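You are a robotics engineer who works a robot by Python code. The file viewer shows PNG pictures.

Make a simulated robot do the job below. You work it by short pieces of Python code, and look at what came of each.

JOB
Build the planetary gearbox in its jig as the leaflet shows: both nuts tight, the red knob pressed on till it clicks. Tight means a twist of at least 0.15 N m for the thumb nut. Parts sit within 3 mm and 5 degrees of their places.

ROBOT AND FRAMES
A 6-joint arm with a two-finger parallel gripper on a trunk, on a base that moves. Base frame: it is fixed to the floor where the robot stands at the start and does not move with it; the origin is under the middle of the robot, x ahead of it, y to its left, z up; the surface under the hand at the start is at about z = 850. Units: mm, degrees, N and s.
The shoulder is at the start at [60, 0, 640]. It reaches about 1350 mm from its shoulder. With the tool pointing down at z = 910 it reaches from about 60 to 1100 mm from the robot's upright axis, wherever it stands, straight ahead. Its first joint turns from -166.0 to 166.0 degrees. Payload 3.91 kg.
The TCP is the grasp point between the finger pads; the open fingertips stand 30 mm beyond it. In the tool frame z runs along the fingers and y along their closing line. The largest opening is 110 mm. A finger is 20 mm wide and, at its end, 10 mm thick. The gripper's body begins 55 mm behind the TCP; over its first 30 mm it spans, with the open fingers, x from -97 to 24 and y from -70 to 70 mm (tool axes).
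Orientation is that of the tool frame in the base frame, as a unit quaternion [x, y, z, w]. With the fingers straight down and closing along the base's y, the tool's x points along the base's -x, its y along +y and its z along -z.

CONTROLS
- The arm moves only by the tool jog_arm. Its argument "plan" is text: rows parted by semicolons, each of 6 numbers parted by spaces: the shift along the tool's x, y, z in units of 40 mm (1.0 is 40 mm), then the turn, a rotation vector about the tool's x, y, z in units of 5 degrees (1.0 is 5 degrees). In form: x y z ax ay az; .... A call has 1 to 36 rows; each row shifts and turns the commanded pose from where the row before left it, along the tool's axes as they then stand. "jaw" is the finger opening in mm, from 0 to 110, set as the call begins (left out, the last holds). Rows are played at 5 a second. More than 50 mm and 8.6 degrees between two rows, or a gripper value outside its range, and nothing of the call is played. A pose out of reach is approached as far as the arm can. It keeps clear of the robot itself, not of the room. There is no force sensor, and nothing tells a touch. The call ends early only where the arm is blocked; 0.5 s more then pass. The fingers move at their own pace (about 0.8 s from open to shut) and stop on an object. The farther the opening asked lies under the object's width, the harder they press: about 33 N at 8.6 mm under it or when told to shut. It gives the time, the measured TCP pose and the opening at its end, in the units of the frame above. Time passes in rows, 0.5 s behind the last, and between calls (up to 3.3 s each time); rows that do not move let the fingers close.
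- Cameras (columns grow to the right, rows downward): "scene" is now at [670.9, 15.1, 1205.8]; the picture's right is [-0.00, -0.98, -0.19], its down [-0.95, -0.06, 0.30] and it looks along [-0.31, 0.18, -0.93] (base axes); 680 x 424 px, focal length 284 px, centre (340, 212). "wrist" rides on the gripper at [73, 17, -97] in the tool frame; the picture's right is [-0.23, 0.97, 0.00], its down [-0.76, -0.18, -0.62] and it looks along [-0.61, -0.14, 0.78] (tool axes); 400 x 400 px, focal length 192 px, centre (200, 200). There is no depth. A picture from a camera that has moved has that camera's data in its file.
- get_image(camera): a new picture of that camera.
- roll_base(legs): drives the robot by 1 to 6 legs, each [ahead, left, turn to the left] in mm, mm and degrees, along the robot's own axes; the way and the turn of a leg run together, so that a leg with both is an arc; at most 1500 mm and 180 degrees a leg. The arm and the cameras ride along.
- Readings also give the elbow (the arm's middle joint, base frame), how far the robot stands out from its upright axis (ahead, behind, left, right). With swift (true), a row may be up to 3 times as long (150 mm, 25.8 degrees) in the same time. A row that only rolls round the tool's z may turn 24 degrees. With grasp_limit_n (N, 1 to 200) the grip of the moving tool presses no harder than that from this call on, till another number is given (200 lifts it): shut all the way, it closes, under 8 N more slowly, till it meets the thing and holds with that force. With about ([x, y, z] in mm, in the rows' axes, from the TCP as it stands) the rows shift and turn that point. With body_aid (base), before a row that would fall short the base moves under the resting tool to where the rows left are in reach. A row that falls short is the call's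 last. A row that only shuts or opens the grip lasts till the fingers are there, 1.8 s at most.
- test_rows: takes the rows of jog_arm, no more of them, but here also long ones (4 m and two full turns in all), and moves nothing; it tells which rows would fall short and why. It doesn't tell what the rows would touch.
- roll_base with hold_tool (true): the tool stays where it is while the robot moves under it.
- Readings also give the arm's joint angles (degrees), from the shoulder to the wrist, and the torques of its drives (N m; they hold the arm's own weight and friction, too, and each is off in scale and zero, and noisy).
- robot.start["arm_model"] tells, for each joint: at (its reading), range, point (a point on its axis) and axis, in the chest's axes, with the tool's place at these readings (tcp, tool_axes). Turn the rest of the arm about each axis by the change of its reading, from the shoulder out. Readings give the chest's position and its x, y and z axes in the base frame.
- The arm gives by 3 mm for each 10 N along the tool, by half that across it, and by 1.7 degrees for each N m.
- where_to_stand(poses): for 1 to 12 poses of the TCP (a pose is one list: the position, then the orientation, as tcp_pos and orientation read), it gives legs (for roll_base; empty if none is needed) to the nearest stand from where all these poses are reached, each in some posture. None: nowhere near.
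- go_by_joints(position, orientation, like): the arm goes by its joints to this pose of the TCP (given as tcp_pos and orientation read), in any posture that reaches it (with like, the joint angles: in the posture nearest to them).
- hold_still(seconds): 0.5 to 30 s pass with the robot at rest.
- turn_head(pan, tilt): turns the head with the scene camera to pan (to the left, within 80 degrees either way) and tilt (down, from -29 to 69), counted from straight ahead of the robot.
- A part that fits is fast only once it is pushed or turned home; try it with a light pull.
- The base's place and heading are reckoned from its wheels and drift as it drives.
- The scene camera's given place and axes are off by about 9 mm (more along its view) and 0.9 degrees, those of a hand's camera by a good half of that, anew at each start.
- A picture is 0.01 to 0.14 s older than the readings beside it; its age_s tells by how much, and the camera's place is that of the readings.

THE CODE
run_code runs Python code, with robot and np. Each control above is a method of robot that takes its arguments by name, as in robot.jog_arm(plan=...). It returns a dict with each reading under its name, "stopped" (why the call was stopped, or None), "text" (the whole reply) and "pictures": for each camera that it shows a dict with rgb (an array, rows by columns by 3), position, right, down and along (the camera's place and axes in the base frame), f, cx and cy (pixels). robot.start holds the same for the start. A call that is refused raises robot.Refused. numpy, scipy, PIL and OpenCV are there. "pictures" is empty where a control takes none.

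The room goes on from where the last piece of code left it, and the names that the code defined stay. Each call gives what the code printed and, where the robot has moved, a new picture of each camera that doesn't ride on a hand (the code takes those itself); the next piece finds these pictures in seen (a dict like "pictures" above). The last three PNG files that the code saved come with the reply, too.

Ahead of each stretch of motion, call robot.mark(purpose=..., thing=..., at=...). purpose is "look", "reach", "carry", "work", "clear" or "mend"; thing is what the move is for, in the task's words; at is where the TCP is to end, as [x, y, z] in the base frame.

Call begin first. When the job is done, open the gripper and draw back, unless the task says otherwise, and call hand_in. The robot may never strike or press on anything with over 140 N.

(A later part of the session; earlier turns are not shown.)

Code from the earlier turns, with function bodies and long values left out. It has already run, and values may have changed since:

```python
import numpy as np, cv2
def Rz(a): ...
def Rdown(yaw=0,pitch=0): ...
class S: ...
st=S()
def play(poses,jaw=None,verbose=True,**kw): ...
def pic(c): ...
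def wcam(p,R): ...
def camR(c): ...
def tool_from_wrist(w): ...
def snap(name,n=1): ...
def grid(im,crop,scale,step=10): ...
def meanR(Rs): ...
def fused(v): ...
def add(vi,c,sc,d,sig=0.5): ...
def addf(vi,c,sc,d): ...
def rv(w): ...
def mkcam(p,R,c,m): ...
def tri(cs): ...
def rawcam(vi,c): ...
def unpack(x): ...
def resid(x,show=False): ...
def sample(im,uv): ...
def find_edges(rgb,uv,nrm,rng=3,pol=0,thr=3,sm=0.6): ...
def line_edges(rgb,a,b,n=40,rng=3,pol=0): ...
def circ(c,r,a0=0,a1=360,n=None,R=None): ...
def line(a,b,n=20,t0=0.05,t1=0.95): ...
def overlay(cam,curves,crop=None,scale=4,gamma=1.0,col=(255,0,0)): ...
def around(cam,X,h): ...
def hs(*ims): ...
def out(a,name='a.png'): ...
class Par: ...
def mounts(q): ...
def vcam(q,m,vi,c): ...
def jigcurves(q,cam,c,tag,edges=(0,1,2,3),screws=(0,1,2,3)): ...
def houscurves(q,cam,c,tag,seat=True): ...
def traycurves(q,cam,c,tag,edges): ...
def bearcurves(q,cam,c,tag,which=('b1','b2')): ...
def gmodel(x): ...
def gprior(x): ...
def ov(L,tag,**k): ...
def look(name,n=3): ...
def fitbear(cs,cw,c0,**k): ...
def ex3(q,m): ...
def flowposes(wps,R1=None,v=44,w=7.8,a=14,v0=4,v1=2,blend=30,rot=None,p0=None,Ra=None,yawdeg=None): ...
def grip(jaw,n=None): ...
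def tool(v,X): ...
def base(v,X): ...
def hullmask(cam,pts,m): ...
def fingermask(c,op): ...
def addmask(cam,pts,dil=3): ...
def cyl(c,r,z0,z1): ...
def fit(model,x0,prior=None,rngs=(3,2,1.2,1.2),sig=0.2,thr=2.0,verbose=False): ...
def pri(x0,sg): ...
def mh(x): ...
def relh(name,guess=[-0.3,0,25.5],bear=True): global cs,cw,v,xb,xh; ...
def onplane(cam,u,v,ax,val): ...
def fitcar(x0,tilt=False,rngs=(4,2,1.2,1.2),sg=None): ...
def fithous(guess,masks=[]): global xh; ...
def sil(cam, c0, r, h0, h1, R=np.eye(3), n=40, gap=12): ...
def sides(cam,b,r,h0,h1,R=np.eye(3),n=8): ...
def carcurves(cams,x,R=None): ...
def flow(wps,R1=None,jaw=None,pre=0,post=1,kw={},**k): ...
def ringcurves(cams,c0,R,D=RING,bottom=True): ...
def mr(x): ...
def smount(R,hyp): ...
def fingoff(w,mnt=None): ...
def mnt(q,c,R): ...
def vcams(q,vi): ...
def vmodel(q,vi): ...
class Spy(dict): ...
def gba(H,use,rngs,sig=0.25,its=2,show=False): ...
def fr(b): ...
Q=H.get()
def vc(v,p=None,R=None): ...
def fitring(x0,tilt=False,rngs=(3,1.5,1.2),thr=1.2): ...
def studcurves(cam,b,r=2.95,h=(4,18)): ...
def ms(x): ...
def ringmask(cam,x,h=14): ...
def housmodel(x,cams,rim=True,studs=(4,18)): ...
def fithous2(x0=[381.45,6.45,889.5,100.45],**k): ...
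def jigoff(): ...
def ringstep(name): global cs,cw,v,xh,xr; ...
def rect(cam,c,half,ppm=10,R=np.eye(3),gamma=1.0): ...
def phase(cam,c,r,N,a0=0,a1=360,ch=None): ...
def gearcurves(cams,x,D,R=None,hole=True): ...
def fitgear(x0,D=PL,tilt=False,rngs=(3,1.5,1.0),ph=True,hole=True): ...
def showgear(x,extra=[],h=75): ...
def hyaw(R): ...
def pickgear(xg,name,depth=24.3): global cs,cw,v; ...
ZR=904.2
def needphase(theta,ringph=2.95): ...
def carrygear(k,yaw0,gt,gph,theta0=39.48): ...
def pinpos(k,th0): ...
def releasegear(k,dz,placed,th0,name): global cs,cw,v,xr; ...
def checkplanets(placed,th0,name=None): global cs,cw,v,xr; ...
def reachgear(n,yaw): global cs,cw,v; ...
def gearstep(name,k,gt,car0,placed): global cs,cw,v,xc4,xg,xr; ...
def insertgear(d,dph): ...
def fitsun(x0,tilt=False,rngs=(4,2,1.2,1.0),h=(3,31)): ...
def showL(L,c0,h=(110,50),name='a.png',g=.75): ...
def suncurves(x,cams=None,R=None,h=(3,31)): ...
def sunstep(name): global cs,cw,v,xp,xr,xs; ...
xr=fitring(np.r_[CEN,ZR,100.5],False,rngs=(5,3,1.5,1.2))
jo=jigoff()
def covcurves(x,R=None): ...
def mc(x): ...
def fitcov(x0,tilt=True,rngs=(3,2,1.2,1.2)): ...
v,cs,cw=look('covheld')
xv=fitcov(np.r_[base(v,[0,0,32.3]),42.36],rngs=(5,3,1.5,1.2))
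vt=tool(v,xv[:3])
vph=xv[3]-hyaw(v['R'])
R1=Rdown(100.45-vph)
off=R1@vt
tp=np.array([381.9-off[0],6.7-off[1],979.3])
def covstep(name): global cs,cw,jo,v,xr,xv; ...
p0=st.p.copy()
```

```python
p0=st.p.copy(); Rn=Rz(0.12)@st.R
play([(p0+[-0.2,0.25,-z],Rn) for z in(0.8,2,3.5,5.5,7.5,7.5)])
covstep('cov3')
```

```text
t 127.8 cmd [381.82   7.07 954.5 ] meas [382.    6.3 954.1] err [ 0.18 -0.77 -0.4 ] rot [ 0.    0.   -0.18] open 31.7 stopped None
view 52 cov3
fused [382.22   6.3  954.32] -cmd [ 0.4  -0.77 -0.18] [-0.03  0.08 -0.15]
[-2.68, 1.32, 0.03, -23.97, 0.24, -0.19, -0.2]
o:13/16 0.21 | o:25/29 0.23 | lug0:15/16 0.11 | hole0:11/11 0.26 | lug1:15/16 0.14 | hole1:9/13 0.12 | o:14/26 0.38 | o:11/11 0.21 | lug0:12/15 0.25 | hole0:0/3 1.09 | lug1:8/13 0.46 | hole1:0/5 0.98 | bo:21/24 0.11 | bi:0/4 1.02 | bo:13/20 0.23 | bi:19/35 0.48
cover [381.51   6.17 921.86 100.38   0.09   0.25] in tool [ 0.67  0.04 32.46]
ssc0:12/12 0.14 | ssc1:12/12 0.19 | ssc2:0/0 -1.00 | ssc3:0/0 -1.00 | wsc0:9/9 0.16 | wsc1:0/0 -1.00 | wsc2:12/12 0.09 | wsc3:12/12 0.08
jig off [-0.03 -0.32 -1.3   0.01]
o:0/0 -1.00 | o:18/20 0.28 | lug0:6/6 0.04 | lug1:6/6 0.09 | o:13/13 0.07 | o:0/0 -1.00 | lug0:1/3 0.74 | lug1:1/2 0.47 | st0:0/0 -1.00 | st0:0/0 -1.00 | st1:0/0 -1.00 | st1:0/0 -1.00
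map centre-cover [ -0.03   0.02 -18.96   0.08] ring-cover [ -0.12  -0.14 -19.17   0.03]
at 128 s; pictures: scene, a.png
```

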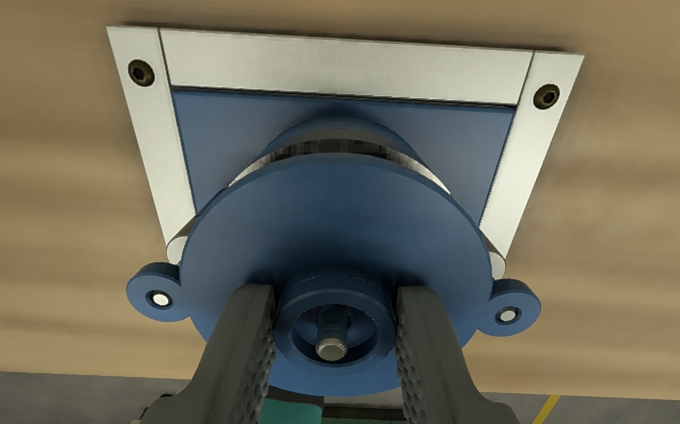

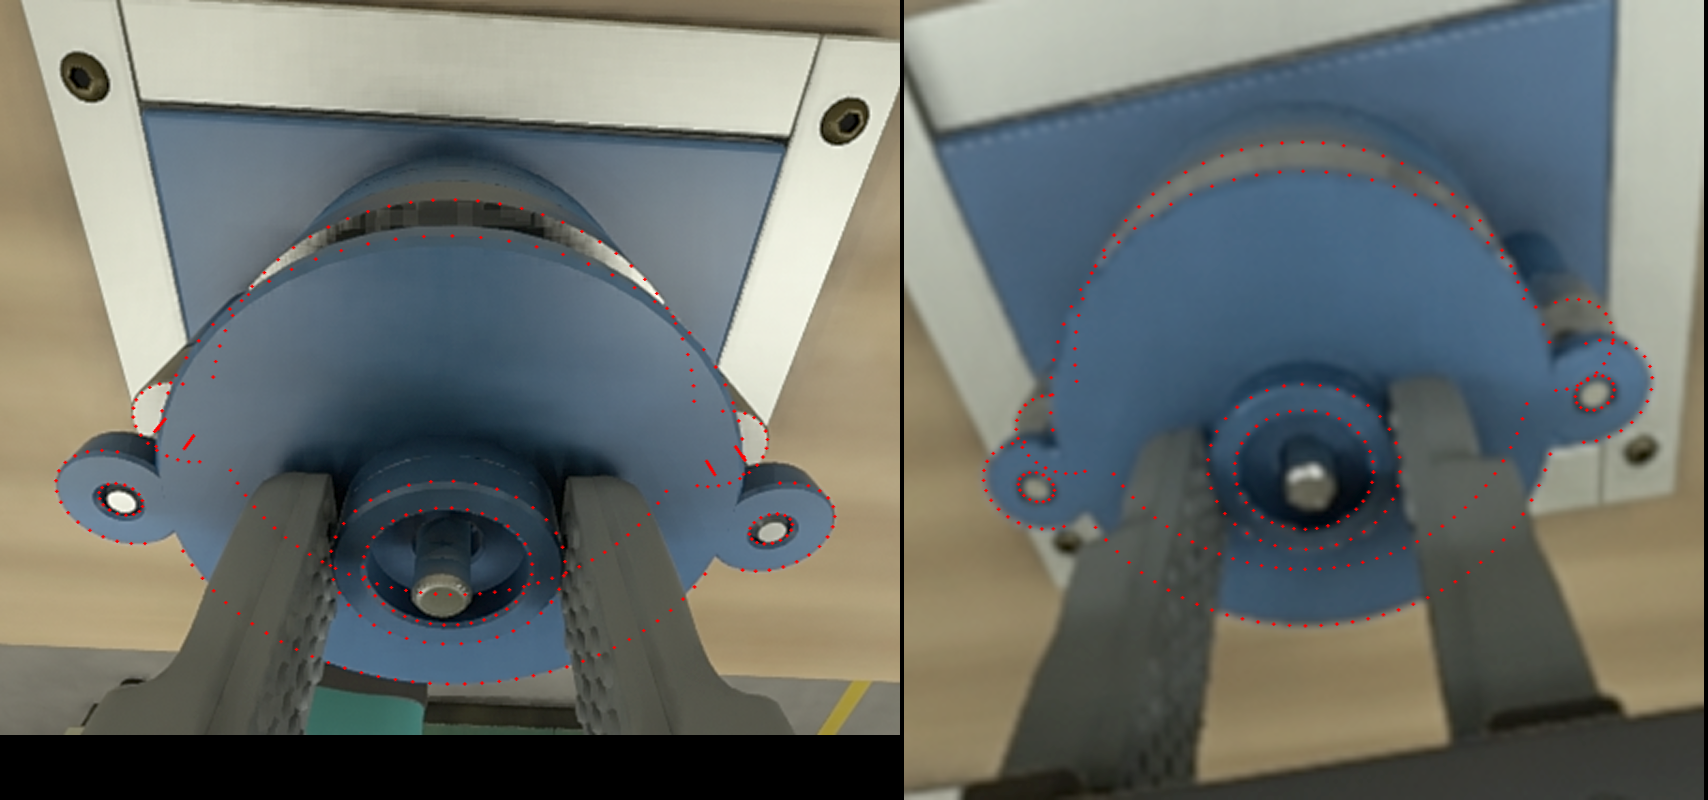

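```python
tp=st.p+[0,0,-15.3]
robot.mark(purpose='carry',thing='cover',at=tp.tolist())
flow([tp],v=5,a=3,v0=3,v1=1.5)
covstep('cov4')
```

```text
t 128.8 cmd [381.82   7.07 939.2 ] meas [382.    6.5 942. ] err [ 0.18 -0.57  2.8 ] rot [ 0.01 -0.11 -0.18] open 31.7 stopped None
view 53 cov4
fused [382.04   6.86 941.65] -cmd [ 0.22 -0.21  2.45] [ 0.    0.   -0.14]
[-1.62, 2.23, 0.03, -20.32, 0.53, -0.2, -0.27]
o:10/14 0.12 | o:27/30 0.18 | lug0:13/13 0.10 | hole0:8/11 0.29 | lug1:13/15 0.16 | hole1:4/8 0.49 | o:21/29 0.36 | o:11/11 0.25 | lug0:9/14 0.38 | hole0:1/9 0.81 | lug1:4/11 0.67 | hole1:2/8 0.72 | bo:20/22 0.11 | bi:2/10 0.85 | bo:17/21 0.19 | bi:21/34 0.42
cover [381.38   6.75 909.28 100.37   0.     0.14] in tool [ 0.67  0.04 32.38]
ssc0:12/12 0.27 | ssc1:11/12 0.23 | ssc2:0/0 -1.00 | ssc3:0/0 -1.00 | wsc0:12/12 0.15 | wsc1:0/0 -1.00 | wsc2:12/12 0.05 | wsc3:12/12 0.12
jig off [-0.24  0.27 -0.07  0.02]
o:0/0 -1.00 | o:0/0 -1.00 | lug0:0/0 -1.00 | lug1:0/0 -1.00 | o:0/0 -1.00 | o:0/0 -1.00 | lug0:0/0 -1.00 | lug1:0/0 -1.00 | st0:0/0 -1.00 | st0:0/0 -1.00 | st1:0/0 -1.00 | st1:0/0 -1.00
map centre-cover [-0.11  0.02 -5.15  0.1 ] ring-cover [-0.11  0.02 -5.15  0.1 ]
at 129 s; pictures: scene, a.png
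```

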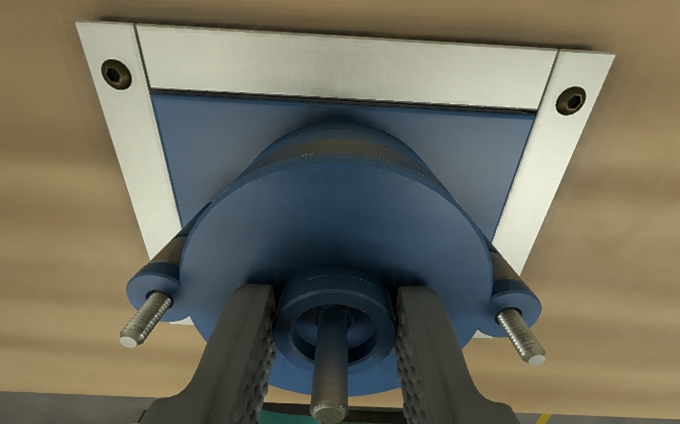

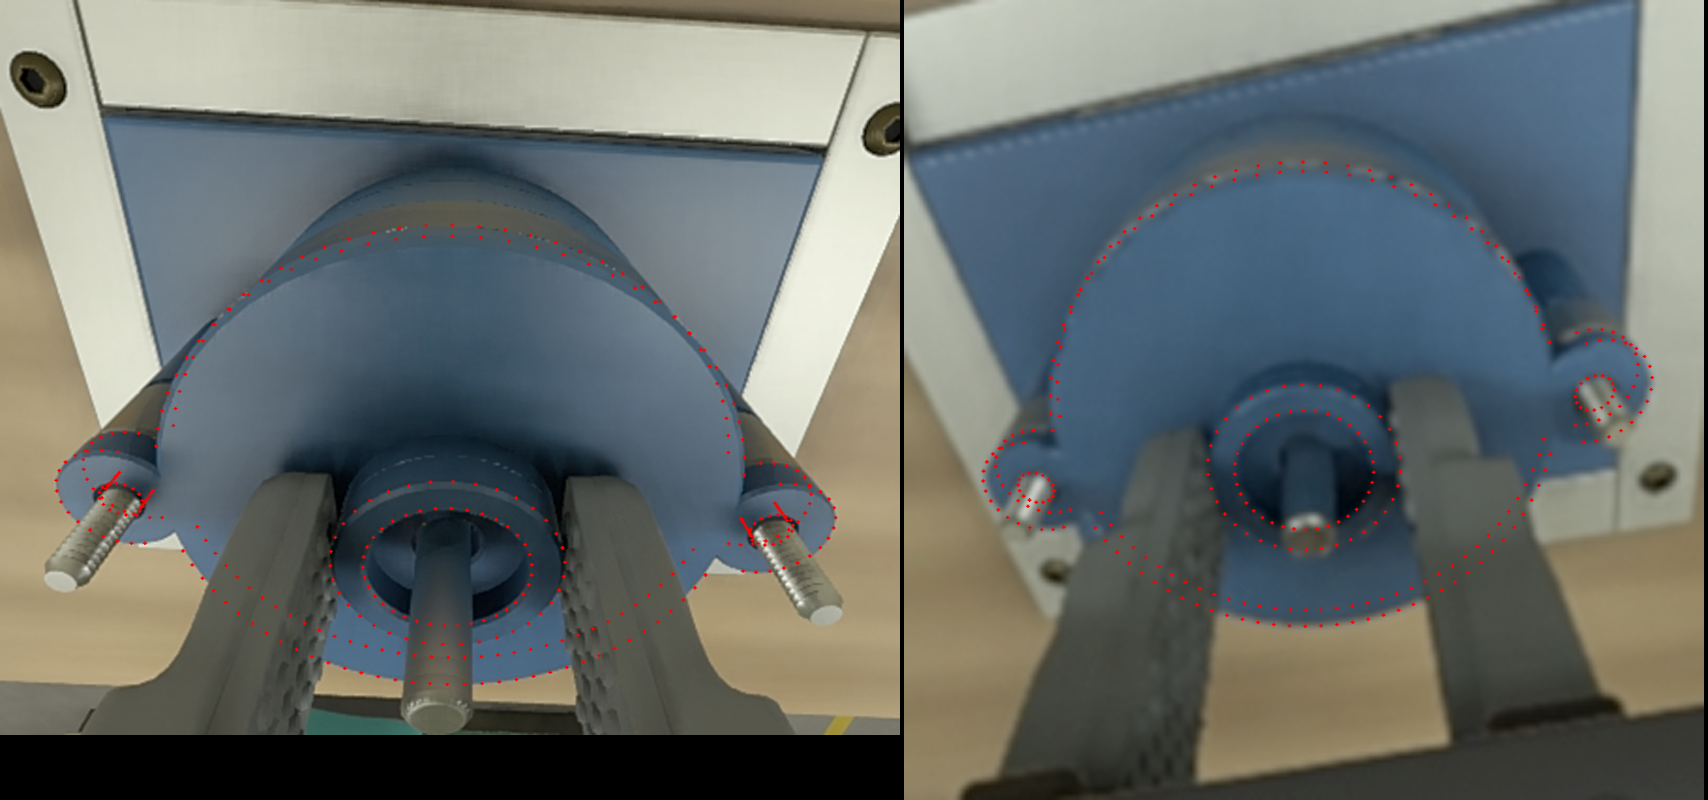

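```python
robot.mark(purpose='clear',thing='cover',at=(st.p+[0,0,41]).tolist())
flow([st.p+[0,0,41]],jaw=40,pre=2,post=1,v=22,a=10,v0=3,v1=6)
v,cs,cw=look('covrel')
for c in(cs,cw):
    for b,r_,z in(([372.37,55.46],3.3,924),([390.45,-42.63],3.3,924),([381.9,7],4.3,939)): addmask(c,cyl(b,r_,912,z))
xv=fitcov([381.45,6.5,909.3,100.45]); jo=jigoff(); cs,cw=vc(v)
def fittop(g):
    yw=hyaw(v['R']); return fit(lambda x:[(cs,circ(x[:3],2.71,n=24),0,'!t'),(cw,circ(x[:3]-[0,0,1],3.8,yw-80,yw+80,12),0,'!tw')],g,pri(g,[2,2,.3]),rngs=(4,2,1.2),verbose=True)
xt=fittop(np.r_[xv[:2]+0.4,938.4+jo[2]]); print('shaft top - cover',xt-xv[:3],'map',xt-jo[:3],'cover map',xv[:3]-jo[:3])
showL(fitcov.L+[(cs,circ(xt,2.71,n=24)),(cw,circ(xt-[0,0,1],3.8,n=24))],xv[:3],h=(170,80),name='b.png')
SH=xt-jo[:3]
b=Q['b2']; tp=np.array([b[0]+0.2,b[1]-0.3,911.])
robot.mark(purpose='reach',thing='bearing',at=[b[0],b[1],893])
flow([[st.p[0],st.p[1]+10,988],[tp[0],tp[1],975],tp],Rdown(-15),jaw=34,blend=[7,45],v0=6)
v,cs,cw=look('b2')
xb=fitbear(cs,cw,b[:3],rngs=(4,2,1.2)); print(xb,tool(v,xb[:3]))
cur=[circ(xb[:3],r) for r in xb[3:5]]
out(hs(overlay(cs,cur,(200,170,480,400),scale=3.5),overlay(cw,cur,(130,110,270,220),scale=6)),'a.png')
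```

```text
t 130.7 cmd [381.82   7.07 980.2 ] meas [381.9   7.4 981.1] err [0.08 0.33 0.9 ] rot [ 0.    0.   -0.18] open 40.2 stopped None
view 54 covrel
fused [382.39   7.07 981.39] -cmd [ 0.57 -0.    1.19] [-0.02  0.03 -0.16]
o:32/32 0.08 | o:16/21 0.19 | lug0:8/9 0.24 | hole0:5/6 0.23 | lug1:9/10 0.31 | hole1:3/4 0.05 | o:17/31 0.40 | o:15/17 0.33 | lug0:7/12 0.44 | hole0:0/0 -1.00 | lug1:4/11 0.52 | hole1:0/0 -1.00 | bo:20/25 0.20 | bi:9/25 0.60 | bo:23/31 0.25 | bi:28/29 0.13
cover [382.01   6.67 910.62 100.26  -0.    -0.04] in tool [ 0.42 -0.29 70.77]
ssc0:10/12 0.16 | ssc1:10/12 0.12 | ssc2:11/11 0.12 | ssc3:9/9 0.07 | wsc0:12/12 0.27 | wsc1:3/3 0.20 | wsc2:12/12 0.16 | wsc3:12/12 0.05
jig off [0.27 0.1  1.51 0.01]
!t:17/21 0.14 | !tw:9/12 0.32
shaft top - cover [-0.14  0.62 29.35] map [381.6    7.19 938.46] cover map [381.74   6.57 909.11]
t 133.8 cmd [386.42 413.05 911.  ] meas [387.  412.2 910.6] err [ 0.58 -0.85 -0.4 ] rot [ 0.11 -0.01  0.41] open 33.7 stopped None
view 55 b2
fused [387.47 412.63 910.98] -cmd [ 1.05 -0.41 -0.02] [0.08 0.02 0.44]
b:32/32 0.08 | b:32/32 0.08 | b:29/32 0.16 | b:32/32 0.13
[386.43 413.25 866.85   9.5    5.91   9.01   6.39] [ 1.13  0.28 44.13]
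at 134 s; pictures: scene, b.png, a.png
```

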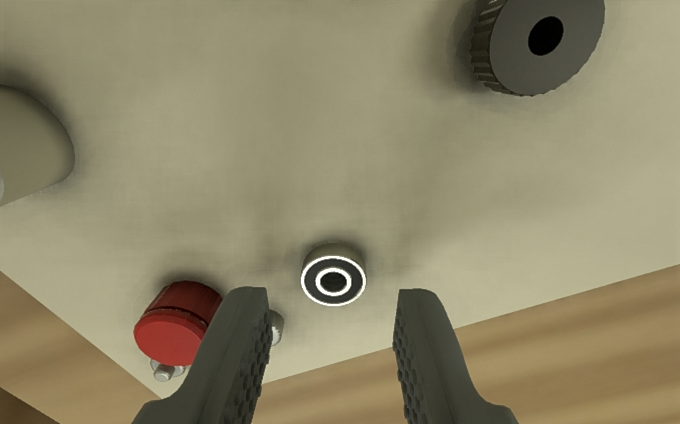

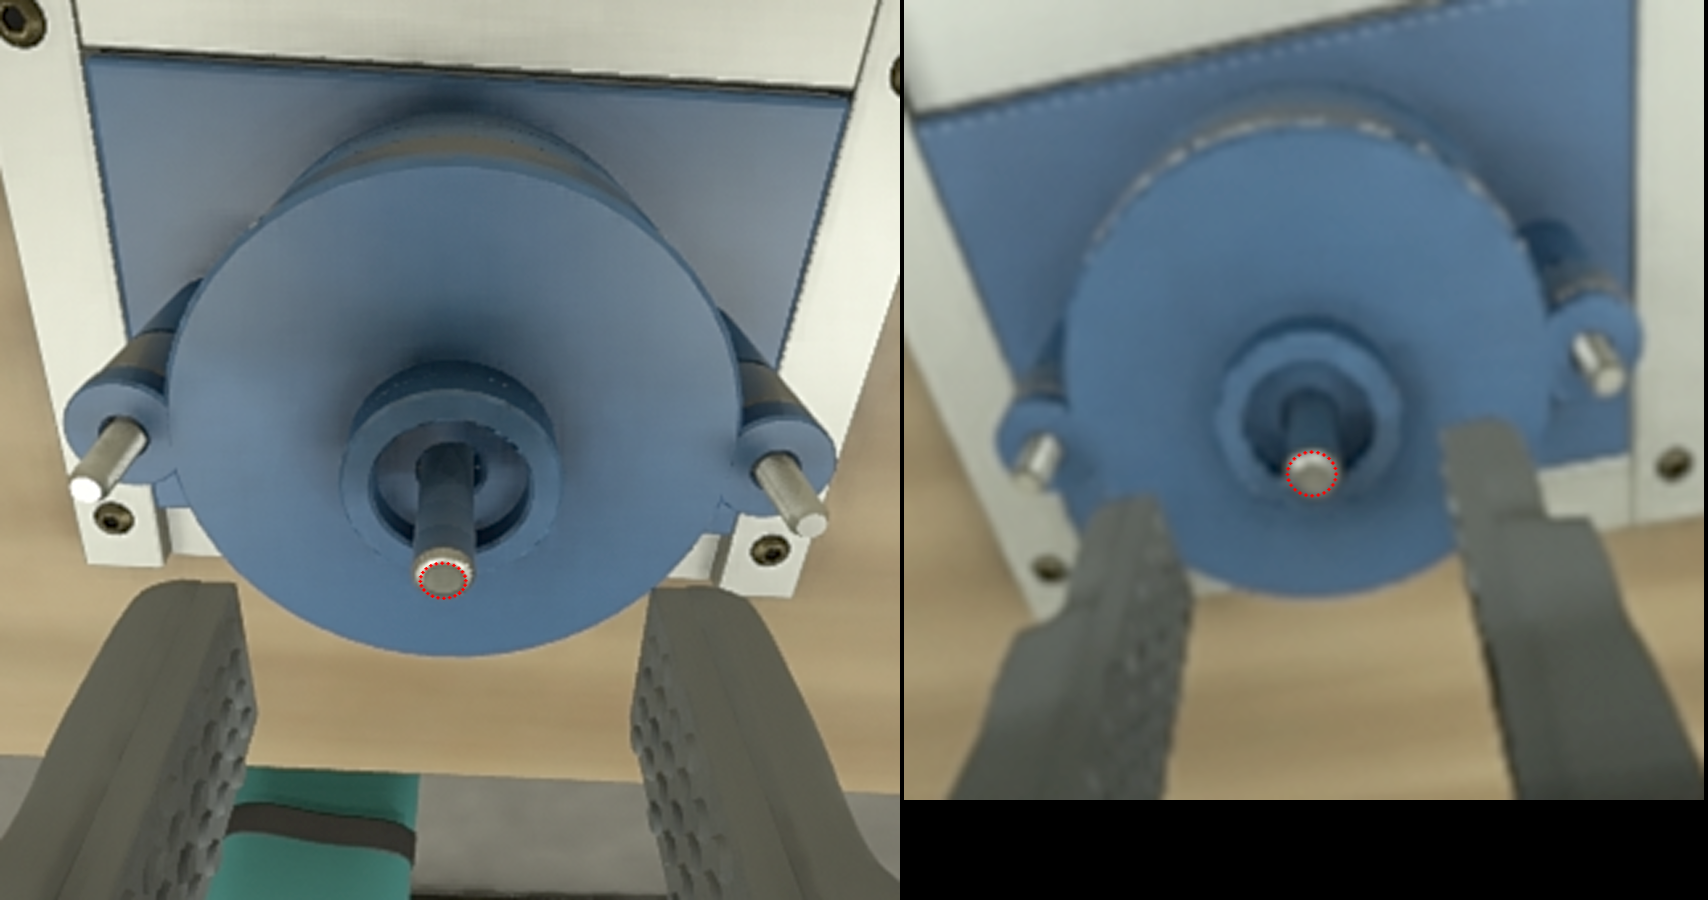

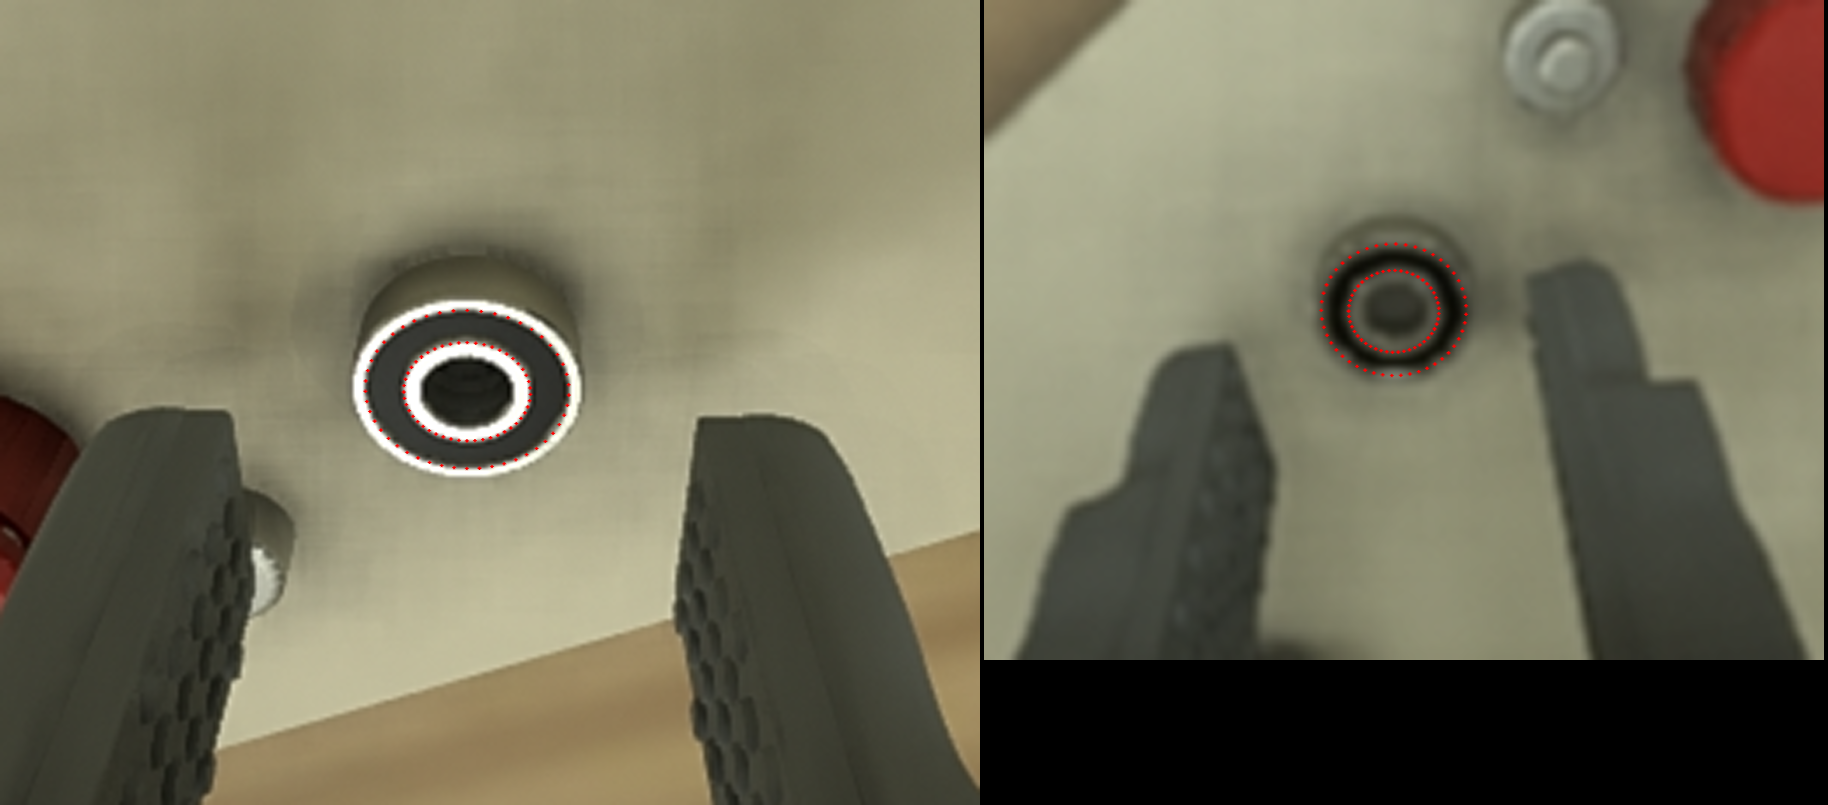

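```python
tp=st.p+(xb[:3]-v['p'])+[0,0,25.6]
robot.mark(purpose='reach',thing='bearing',at=tp.tolist())
flow([tp],v=10,a=6,post=1)
grip(0,25)
v,cs,cw=look('b2held')
def fitbear(cs,cw,c0,rngs=(3,2,1.2,1.2)):
    x0=np.r_[c0[:3],9.5,5.95,9.05,6.4]
    return fit(lambda x:[(c,circ(x[:3],x[3+2*i+j],n=32),0,'!b') for i,c in enumerate((cs,cw)) for j in (0,1)],x0,pri(x0,[5,5,5,.2,.2,.2,.2]),verbose=True,rngs=rngs)
xb=fitbear(cs,cw,base(v,[0,0,25.6])); bt=tool(v,xb[:3]); print(xb,bt)
assert 19<st.last['opening']<23 and abs(bt[2]-25.6)<1.3
off=st.R@bt; tp=np.array([SH[0]-off[0]+0.2,SH[1]-off[1],938.4+3.5+7+bt[2]-0.6])
robot.mark(purpose='carry',thing='bearing',at=[tp[0],tp[1],950])
flow([[st.p[0],st.p[1],985],[tp[0],tp[1],990],tp],blend=[70,14],a=10,v0=3,post=2)
def bstep(name,top=True):
    global v,cs,cw,xb,xv,jo,xt
    v,cs,cw=look(name); print(st.last['joint torques'])
    xb=fitbear(cs,cw,base(v,bt)); print('bearing in tool',tool(v,xb[:3]))
    for c in(cs,cw):
        addmask(c,cyl(xb,11.3,xb[2],xb[2]-7))
    x0=np.r_[SH[:2],938.4]
    xt=fit(lambda x:[(c,cu,0,'sh') for c in(cs,cw) for cu in sides(c,x,3.85,-16,-2,n=12)],x0,pri(x0,[1,1,.01]),rngs=(3,1.5,1),verbose=True,thr=1.2)
    for c in(cs,cw):
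        for b,r_,z in(([372.37,55.46],3.3,924),([390.45,-42.63],3.3,924),(SH,4.3,939)): addmask(c,cyl(b,r_,912,z))
    jo=jigoff(); xv=fitcov(np.r_[np.array([381.7,6.55,909.2])+jo[:3],100.4],tilt=False)
    print('shaft(map)-bearing',SH+jo[:3]-xb[:3],'shaft(seen)-bearing',(xt-xb[:3])[:2],'cover-bearing',xv[:3]-xb[:3])
    showL(fitcov.L+[(c,circ(xb[:3],r)) for c in(cs,cw) for r in xb[3:5]]+[(c,cu) for c in(cs,cw) for cu in sides(c,xt,3.85,-16,-2,n=12)],(xb[:3]+xv[:3])/2,h=(110,50))
bstep('b2over')
```

```text
t 135.2 cmd [385.38 413.66 892.47] meas [385.2 413.9 892. ] err [-0.18  0.24 -0.47] rot [-0.1   0.13 -0.17] open 33.7 stopped None
t 136.2 cmd [385.38 413.66 892.47] meas [386.5 412.9 893.1] err [ 1.12 -0.76  0.63] rot [-0.21  0.14 -0.17] open 20.9 stopped None
view 56 b2held
fused [386.16 413.05 893.6 ] -cmd [ 0.78 -0.61  1.13] [-0.17  0.21 -0.14]
!b:6/13 0.53 | !b:17/22 0.23 | !b:26/32 0.17 | !b:32/32 0.14
[386.35 413.26 867.19   9.53   5.13   8.99   6.41] [-0.2   0.35 26.41]
t 140.5 cmd [381.52   6.9  974.71] meas [380.5   6.2 974.9] err [-1.02 -0.7   0.19] rot [-0.01 -0.11  0.05] open 20.8 stopped None
view 57 b2over
fused [381.62   5.92 975.69] -cmd [ 0.1  -0.98  0.98] [ 0.01 -0.04 -0.06]
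[-2.7, 1.84, -0.5, -21.71, 0.21, -0.2, -0.16]
!b:31/31 0.08 | !b:32/32 0.05 | !b:24/32 0.31 | !b:28/32 0.25
bearing in tool [-0.5 -0.  26.9]
sh:4/5 0.17 | sh:3/4 0.03 | sh:0/0 -1.00 | sh:0/0 -1.00
ssc0:12/12 0.13 | ssc1:6/6 0.22 | ssc2:11/12 0.06 | ssc3:0/0 -1.00 | wsc0:12/12 0.13 | wsc1:0/0 -1.00 | wsc2:12/12 0.18 | wsc3:12/12 0.06
jig off [ 0.42  0.16 -0.27  0.08]
o:10/11 0.24 | o:23/26 0.22 | lug0:9/9 0.12 | hole0:4/5 0.17 | lug1:10/11 0.27 | hole1:1/5 0.65 | o:12/21 0.31 | o:13/16 0.18 | lug0:2/12 0.71 | hole0:0/0 -1.00 | lug1:2/5 0.52 | hole1:0/0 -1.00 | bo:23/24 0.15 | bi:12/23 0.50 | bo:9/18 0.54 | bi:8/18 0.55
cover [381.98   6.71 908.9  100.3    0.02   0.  ] in tool [-0.11  0.84 66.79]
shaft(map)-bearing [ -0.1    1.56 -10.6 ] shaft(seen)-bearing [0.18 1.43] cover-bearing [ -0.13   0.92 -39.89]
at 140 s; pictures: scene, a.png
```

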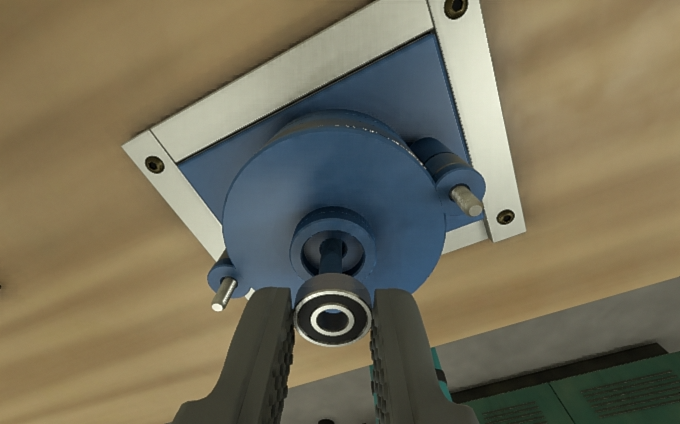

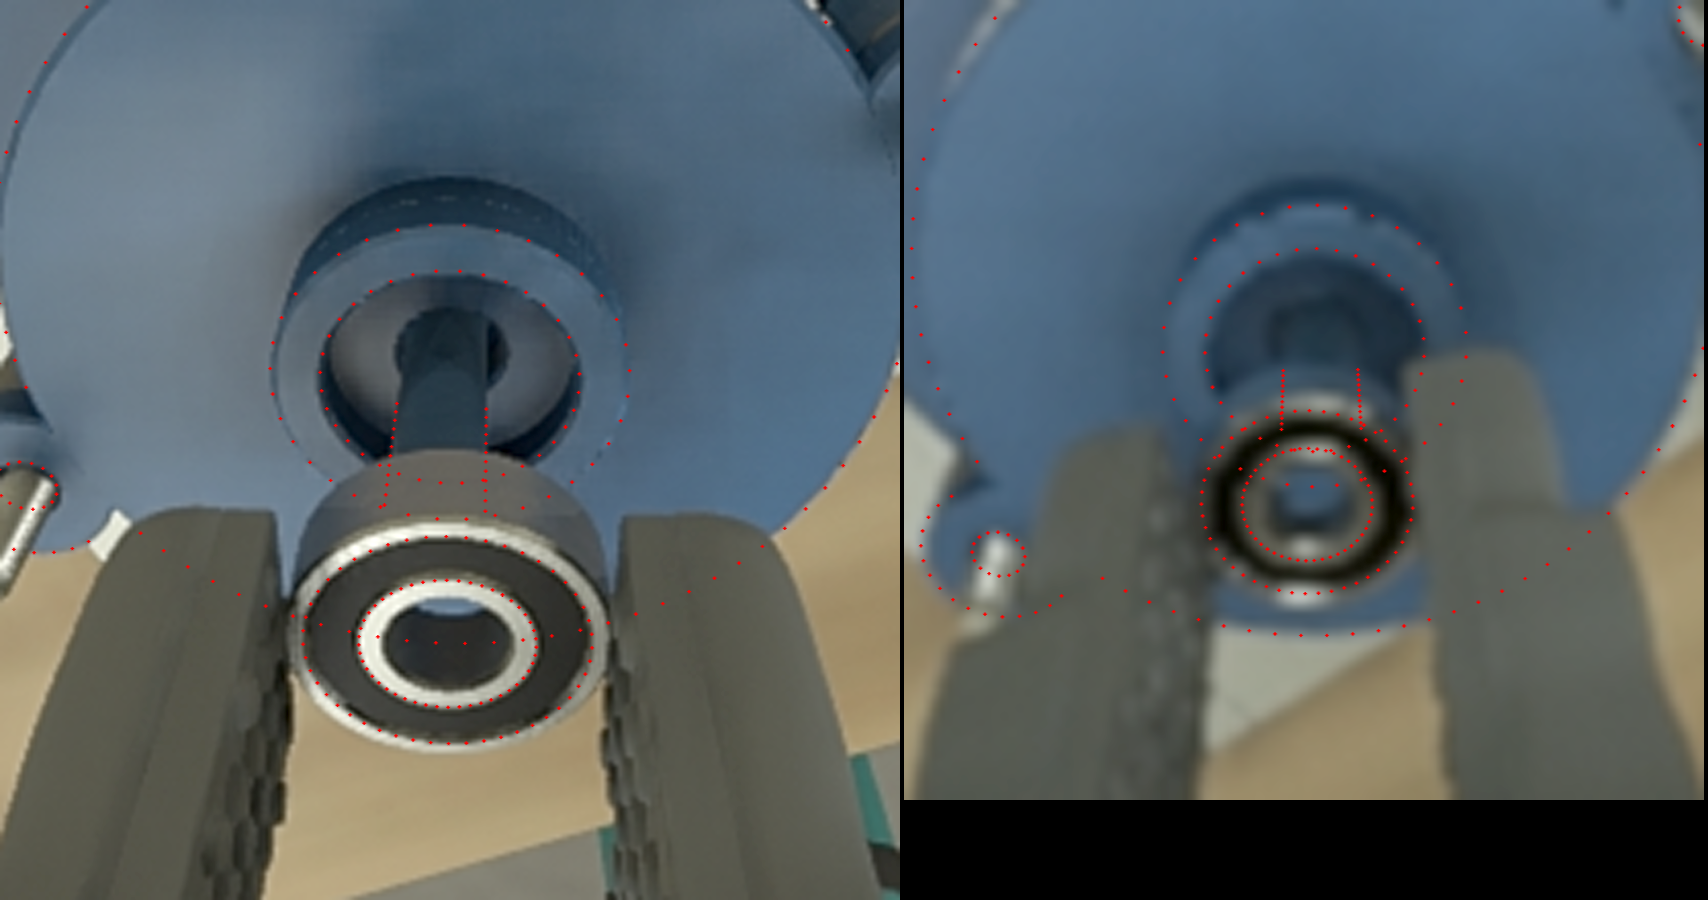

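```python
bt=tool(v,xb[:3]); p0=st.p.copy()
play([(p0+[0,0.9,-z],st.R) for z in(1.5,2.8,2.8)])
bstep('b2b')
```

```text
t 141.2 cmd [381.52   7.8  971.91] meas [380.6   7.4 973.8] err [-0.92 -0.4   1.89] rot [ 0.11 -0.01  0.05] open 20.8 stopped None
view 58 b2b
fused [381.46   7.11 973.18] -cmd [-0.06 -0.69  1.27] [ 0.04  0.04 -0.08]
[-1.9, 1.77, -0.83, -21.38, 0.29, -0.24, -0.21]
!b:31/31 0.07 | !b:32/32 0.06 | !b:28/32 0.30 | !b:28/32 0.23
bearing in tool [-0.54 -0.01 26.88]
sh:1/1 0.13 | sh:1/1 0.13 | sh:0/0 -1.00 | sh:0/0 -1.00
ssc0:12/12 0.14 | ssc1:6/6 0.14 | ssc2:12/12 0.11 | ssc3:0/0 -1.00 | wsc0:12/12 0.11 | wsc1:0/0 -1.00 | wsc2:12/12 0.18 | wsc3:12/12 0.10
jig off [-0.56  0.2   0.06  0.06]
o:11/11 0.26 | o:20/26 0.29 | lug0:8/9 0.14 | hole0:5/5 0.28 | lug1:6/10 0.33 | hole1:4/5 0.16 | o:15/23 0.35 | o:14/17 0.27 | lug0:6/11 0.36 | hole0:0/0 -1.00 | lug1:3/5 0.50 | hole1:0/2 0.82 | bo:21/22 0.19 | bi:13/23 0.46 | bo:13/17 0.30 | bi:14/18 0.29
cover [381.08   6.65 909.26 100.38   0.02   0.  ] in tool [ 0.18 -0.58 63.92]
shaft(map)-bearing [-0.91  0.4  -7.79] shaft(seen)-bearing [-1.29  0.34] cover-bearing [ -0.87  -0.33 -37.04]
at 141 s; pictures: scene, a.png
```

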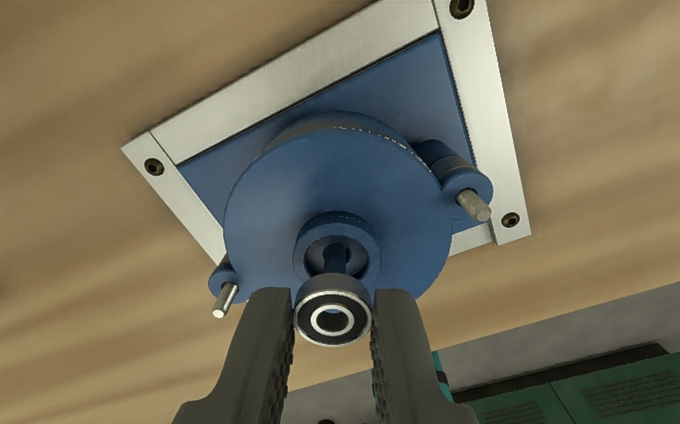

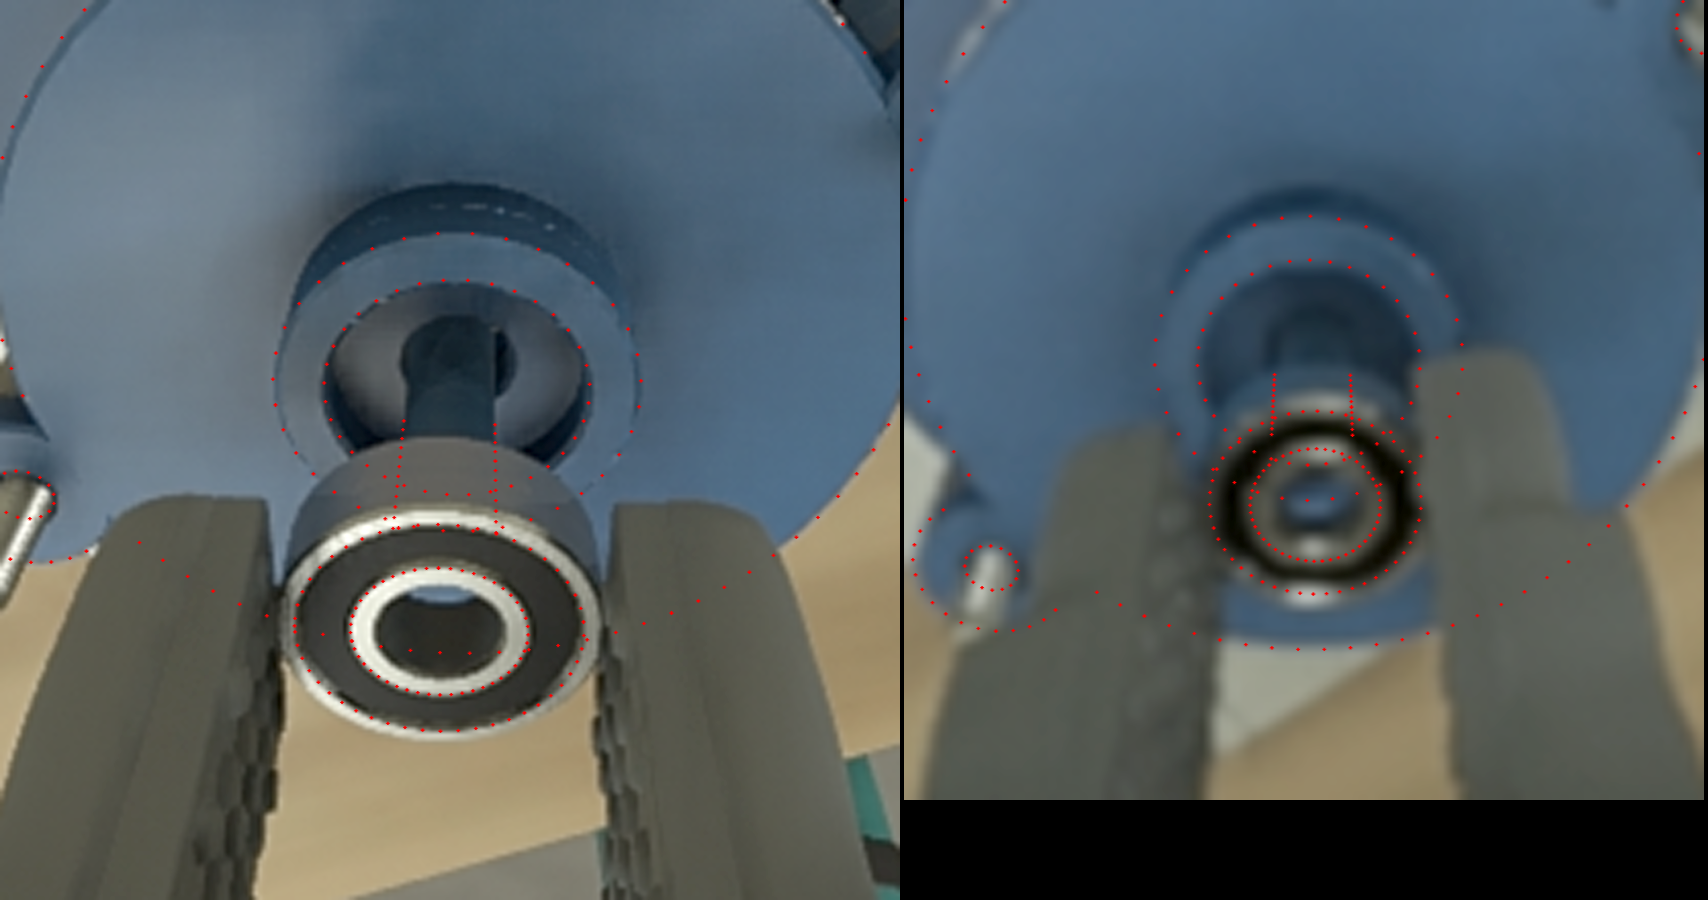

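```python
print(st.p, hyaw(st.R), st.last['text'])
```

```text
[381.52   7.8  971.91] -15.000000000000203 clock: 141.2
tcp_pos: [380.6, 7.4, 973.8]
orientation: [0.13, 0.991, 0.001, 0.0]
opening: 20.8
joint angles: [-1.3, -27.1, 0.0, 123.0, 0.0, 84.0, 16.4]
joint torques: [-1.9, 1.77, -0.83, -21.38, 0.29, -0.24, -0.21]
elbow: [-167.0, -4.2, 1187.8]
joints allow a turn about the tool's z of: [150.0, -180.0]
robot x, y, heading: [2.9, -2.5, 0.1]
stands out: [497.0, 305.0, 305.0, 305.0]
chest position: [60.3, 0.8, 639.2]
chest axes: [[1.0, 0.0, -0.0008], [0.0, 1.0, 0.0], [0.0008, 0.0, 1.0]]
head pan, tilt: [0.1, 27.9]
at 141 s; pictures: none, as the robot has not moved
```

```python
robot.mark(purpose='carry',thing='second bearing',at=[381,7.5,950])
p0=st.p.copy()
play([(p0+d,st.R) for d in ([-.7,.3,0],[-.7,.3,-.7],[-.7,.3,-2],[-.7,.3,-3.5],[-.7,.3,-5.5],[-.7,.3,-5.5])])
bstep('b2c')
```

```text
t 142.7 cmd [380.82   8.1  966.41] meas [381.1   8.  966.4] err [ 0.28 -0.1  -0.01] rot [-0.01 -0.11  0.05] open 20.8 stopped None
view 59 b2c
fused [381.28   7.85 966.72] -cmd [ 0.46 -0.24  0.31] [ 0.01 -0.02 -0.05]
[-2.76, 1.48, -0.22, -21.6, 0.14, -0.09, -0.08]
!b:31/31 0.06 | !b:32/32 0.05 | !b:27/32 0.29 | !b:29/32 0.22
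bearing in tool [-0.53 -0.   26.88]
sh:0/0 -1.00 | sh:0/0 -1.00 | sh:0/0 -1.00 | sh:0/0 -1.00
ssc0:12/12 0.23 | ssc1:6/6 0.10 | ssc2:9/10 0.07 | ssc3:0/0 -1.00 | wsc0:12/12 0.14 | wsc1:0/0 -1.00 | wsc2:12/12 0.12 | wsc3:11/11 0.07
jig off [-0.23  0.24  0.17  0.08]
o:11/11 0.28 | o:26/29 0.08 | lug0:8/8 0.18 | hole0:4/5 0.19 | lug1:10/12 0.13 | hole1:3/6 0.50 | o:15/20 0.24 | o:11/15 0.27 | lug0:9/12 0.29 | hole0:0/0 -1.00 | lug1:3/5 0.45 | hole1:0/0 -1.00 | bo:20/21 0.22 | bi:10/16 0.32 | bo:12/14 0.27 | bi:4/14 0.58
cover [381.29   6.79 909.28 100.26   0.02  -0.01] in tool [-0.27 -1.04 57.44]
shaft(map)-bearing [-0.43 -0.29 -1.22] shaft(seen)-bearing [-0.2  -0.53] cover-bearing [ -0.51  -0.93 -30.57]
at 143 s; pictures: scene, a.png
```

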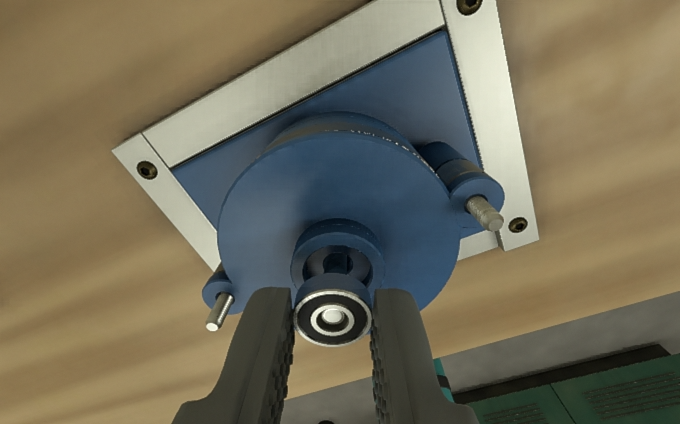

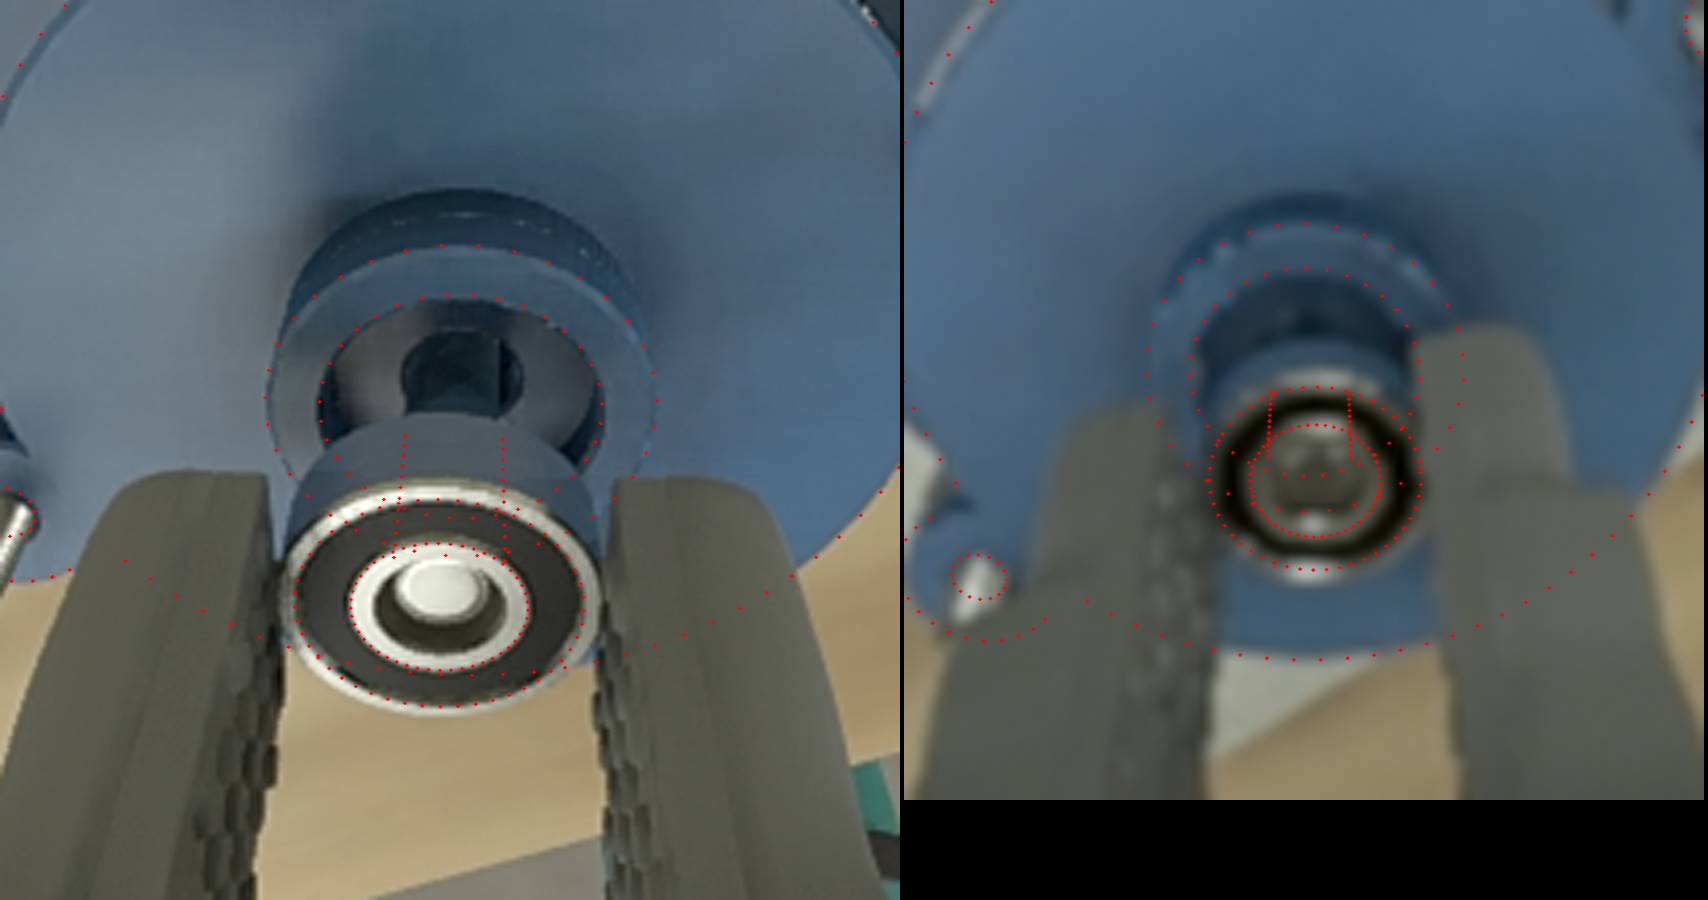

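```python
p0=st.p.copy()
play([(p0+d,st.R) for d in ([-.15,-.3,-2.5],[-.35,-.6,-6],[-.45,-.8,-9.5],[-.45,-.8,-11.5],[-.45,-.8,-12.3],[-.45,-.8,-12.3])])
bstep('b2d')
```

```text
t 144.1 cmd [380.37   7.3  954.11] meas [379.6   7.6 955.4] err [-0.77  0.3   1.29] rot [-0.01 -0.11  0.05] open 20.8 stopped None
view 60 b2d
fused [380.48   7.61 954.59] -cmd [0.11 0.32 0.48] [-0.   -0.03 -0.05]
[-2.94, 2.72, -0.73, -21.24, 0.24, -0.17, -0.01]
!b:27/28 0.06 | !b:23/23 0.09 | !b:23/30 0.28 | !b:22/27 0.26
bearing in tool [-0.69 -0.01 26.72]
sh:0/0 -1.00 | sh:0/0 -1.00 | sh:0/0 -1.00 | sh:0/0 -1.00
ssc0:11/12 0.15 | ssc1:4/4 0.04 | ssc2:7/7 0.15 | ssc3:0/0 -1.00 | wsc0:12/12 0.09 | wsc1:0/0 -1.00 | wsc2:12/12 0.15 | wsc3:9/9 0.17
jig off [-0.36  0.1  -0.27  0.08]
o:7/15 0.53 | o:31/33 0.24 | lug0:10/10 0.15 | hole0:5/5 0.26 | lug1:10/11 0.17 | hole1:4/6 0.36 | o:16/27 0.45 | o:16/16 0.15 | lug0:4/9 0.51 | hole0:0/3 1.07 | lug1:3/4 0.39 | hole1:0/0 -1.00 | bo:13/14 0.15 | bi:2/9 0.75 | bo:6/9 0.35 | bi:0/0 -1.00
cover [381.11   6.61 908.94 100.34   0.03   0.  ] in tool [-0.85 -0.81 45.65]
shaft(map)-bearing [ 0.09 -0.14 10.31] shaft(seen)-bearing [ 0.45 -0.24] cover-bearing [ -0.05  -0.81 -18.93]
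at 144 s; pictures: scene, a.png
```

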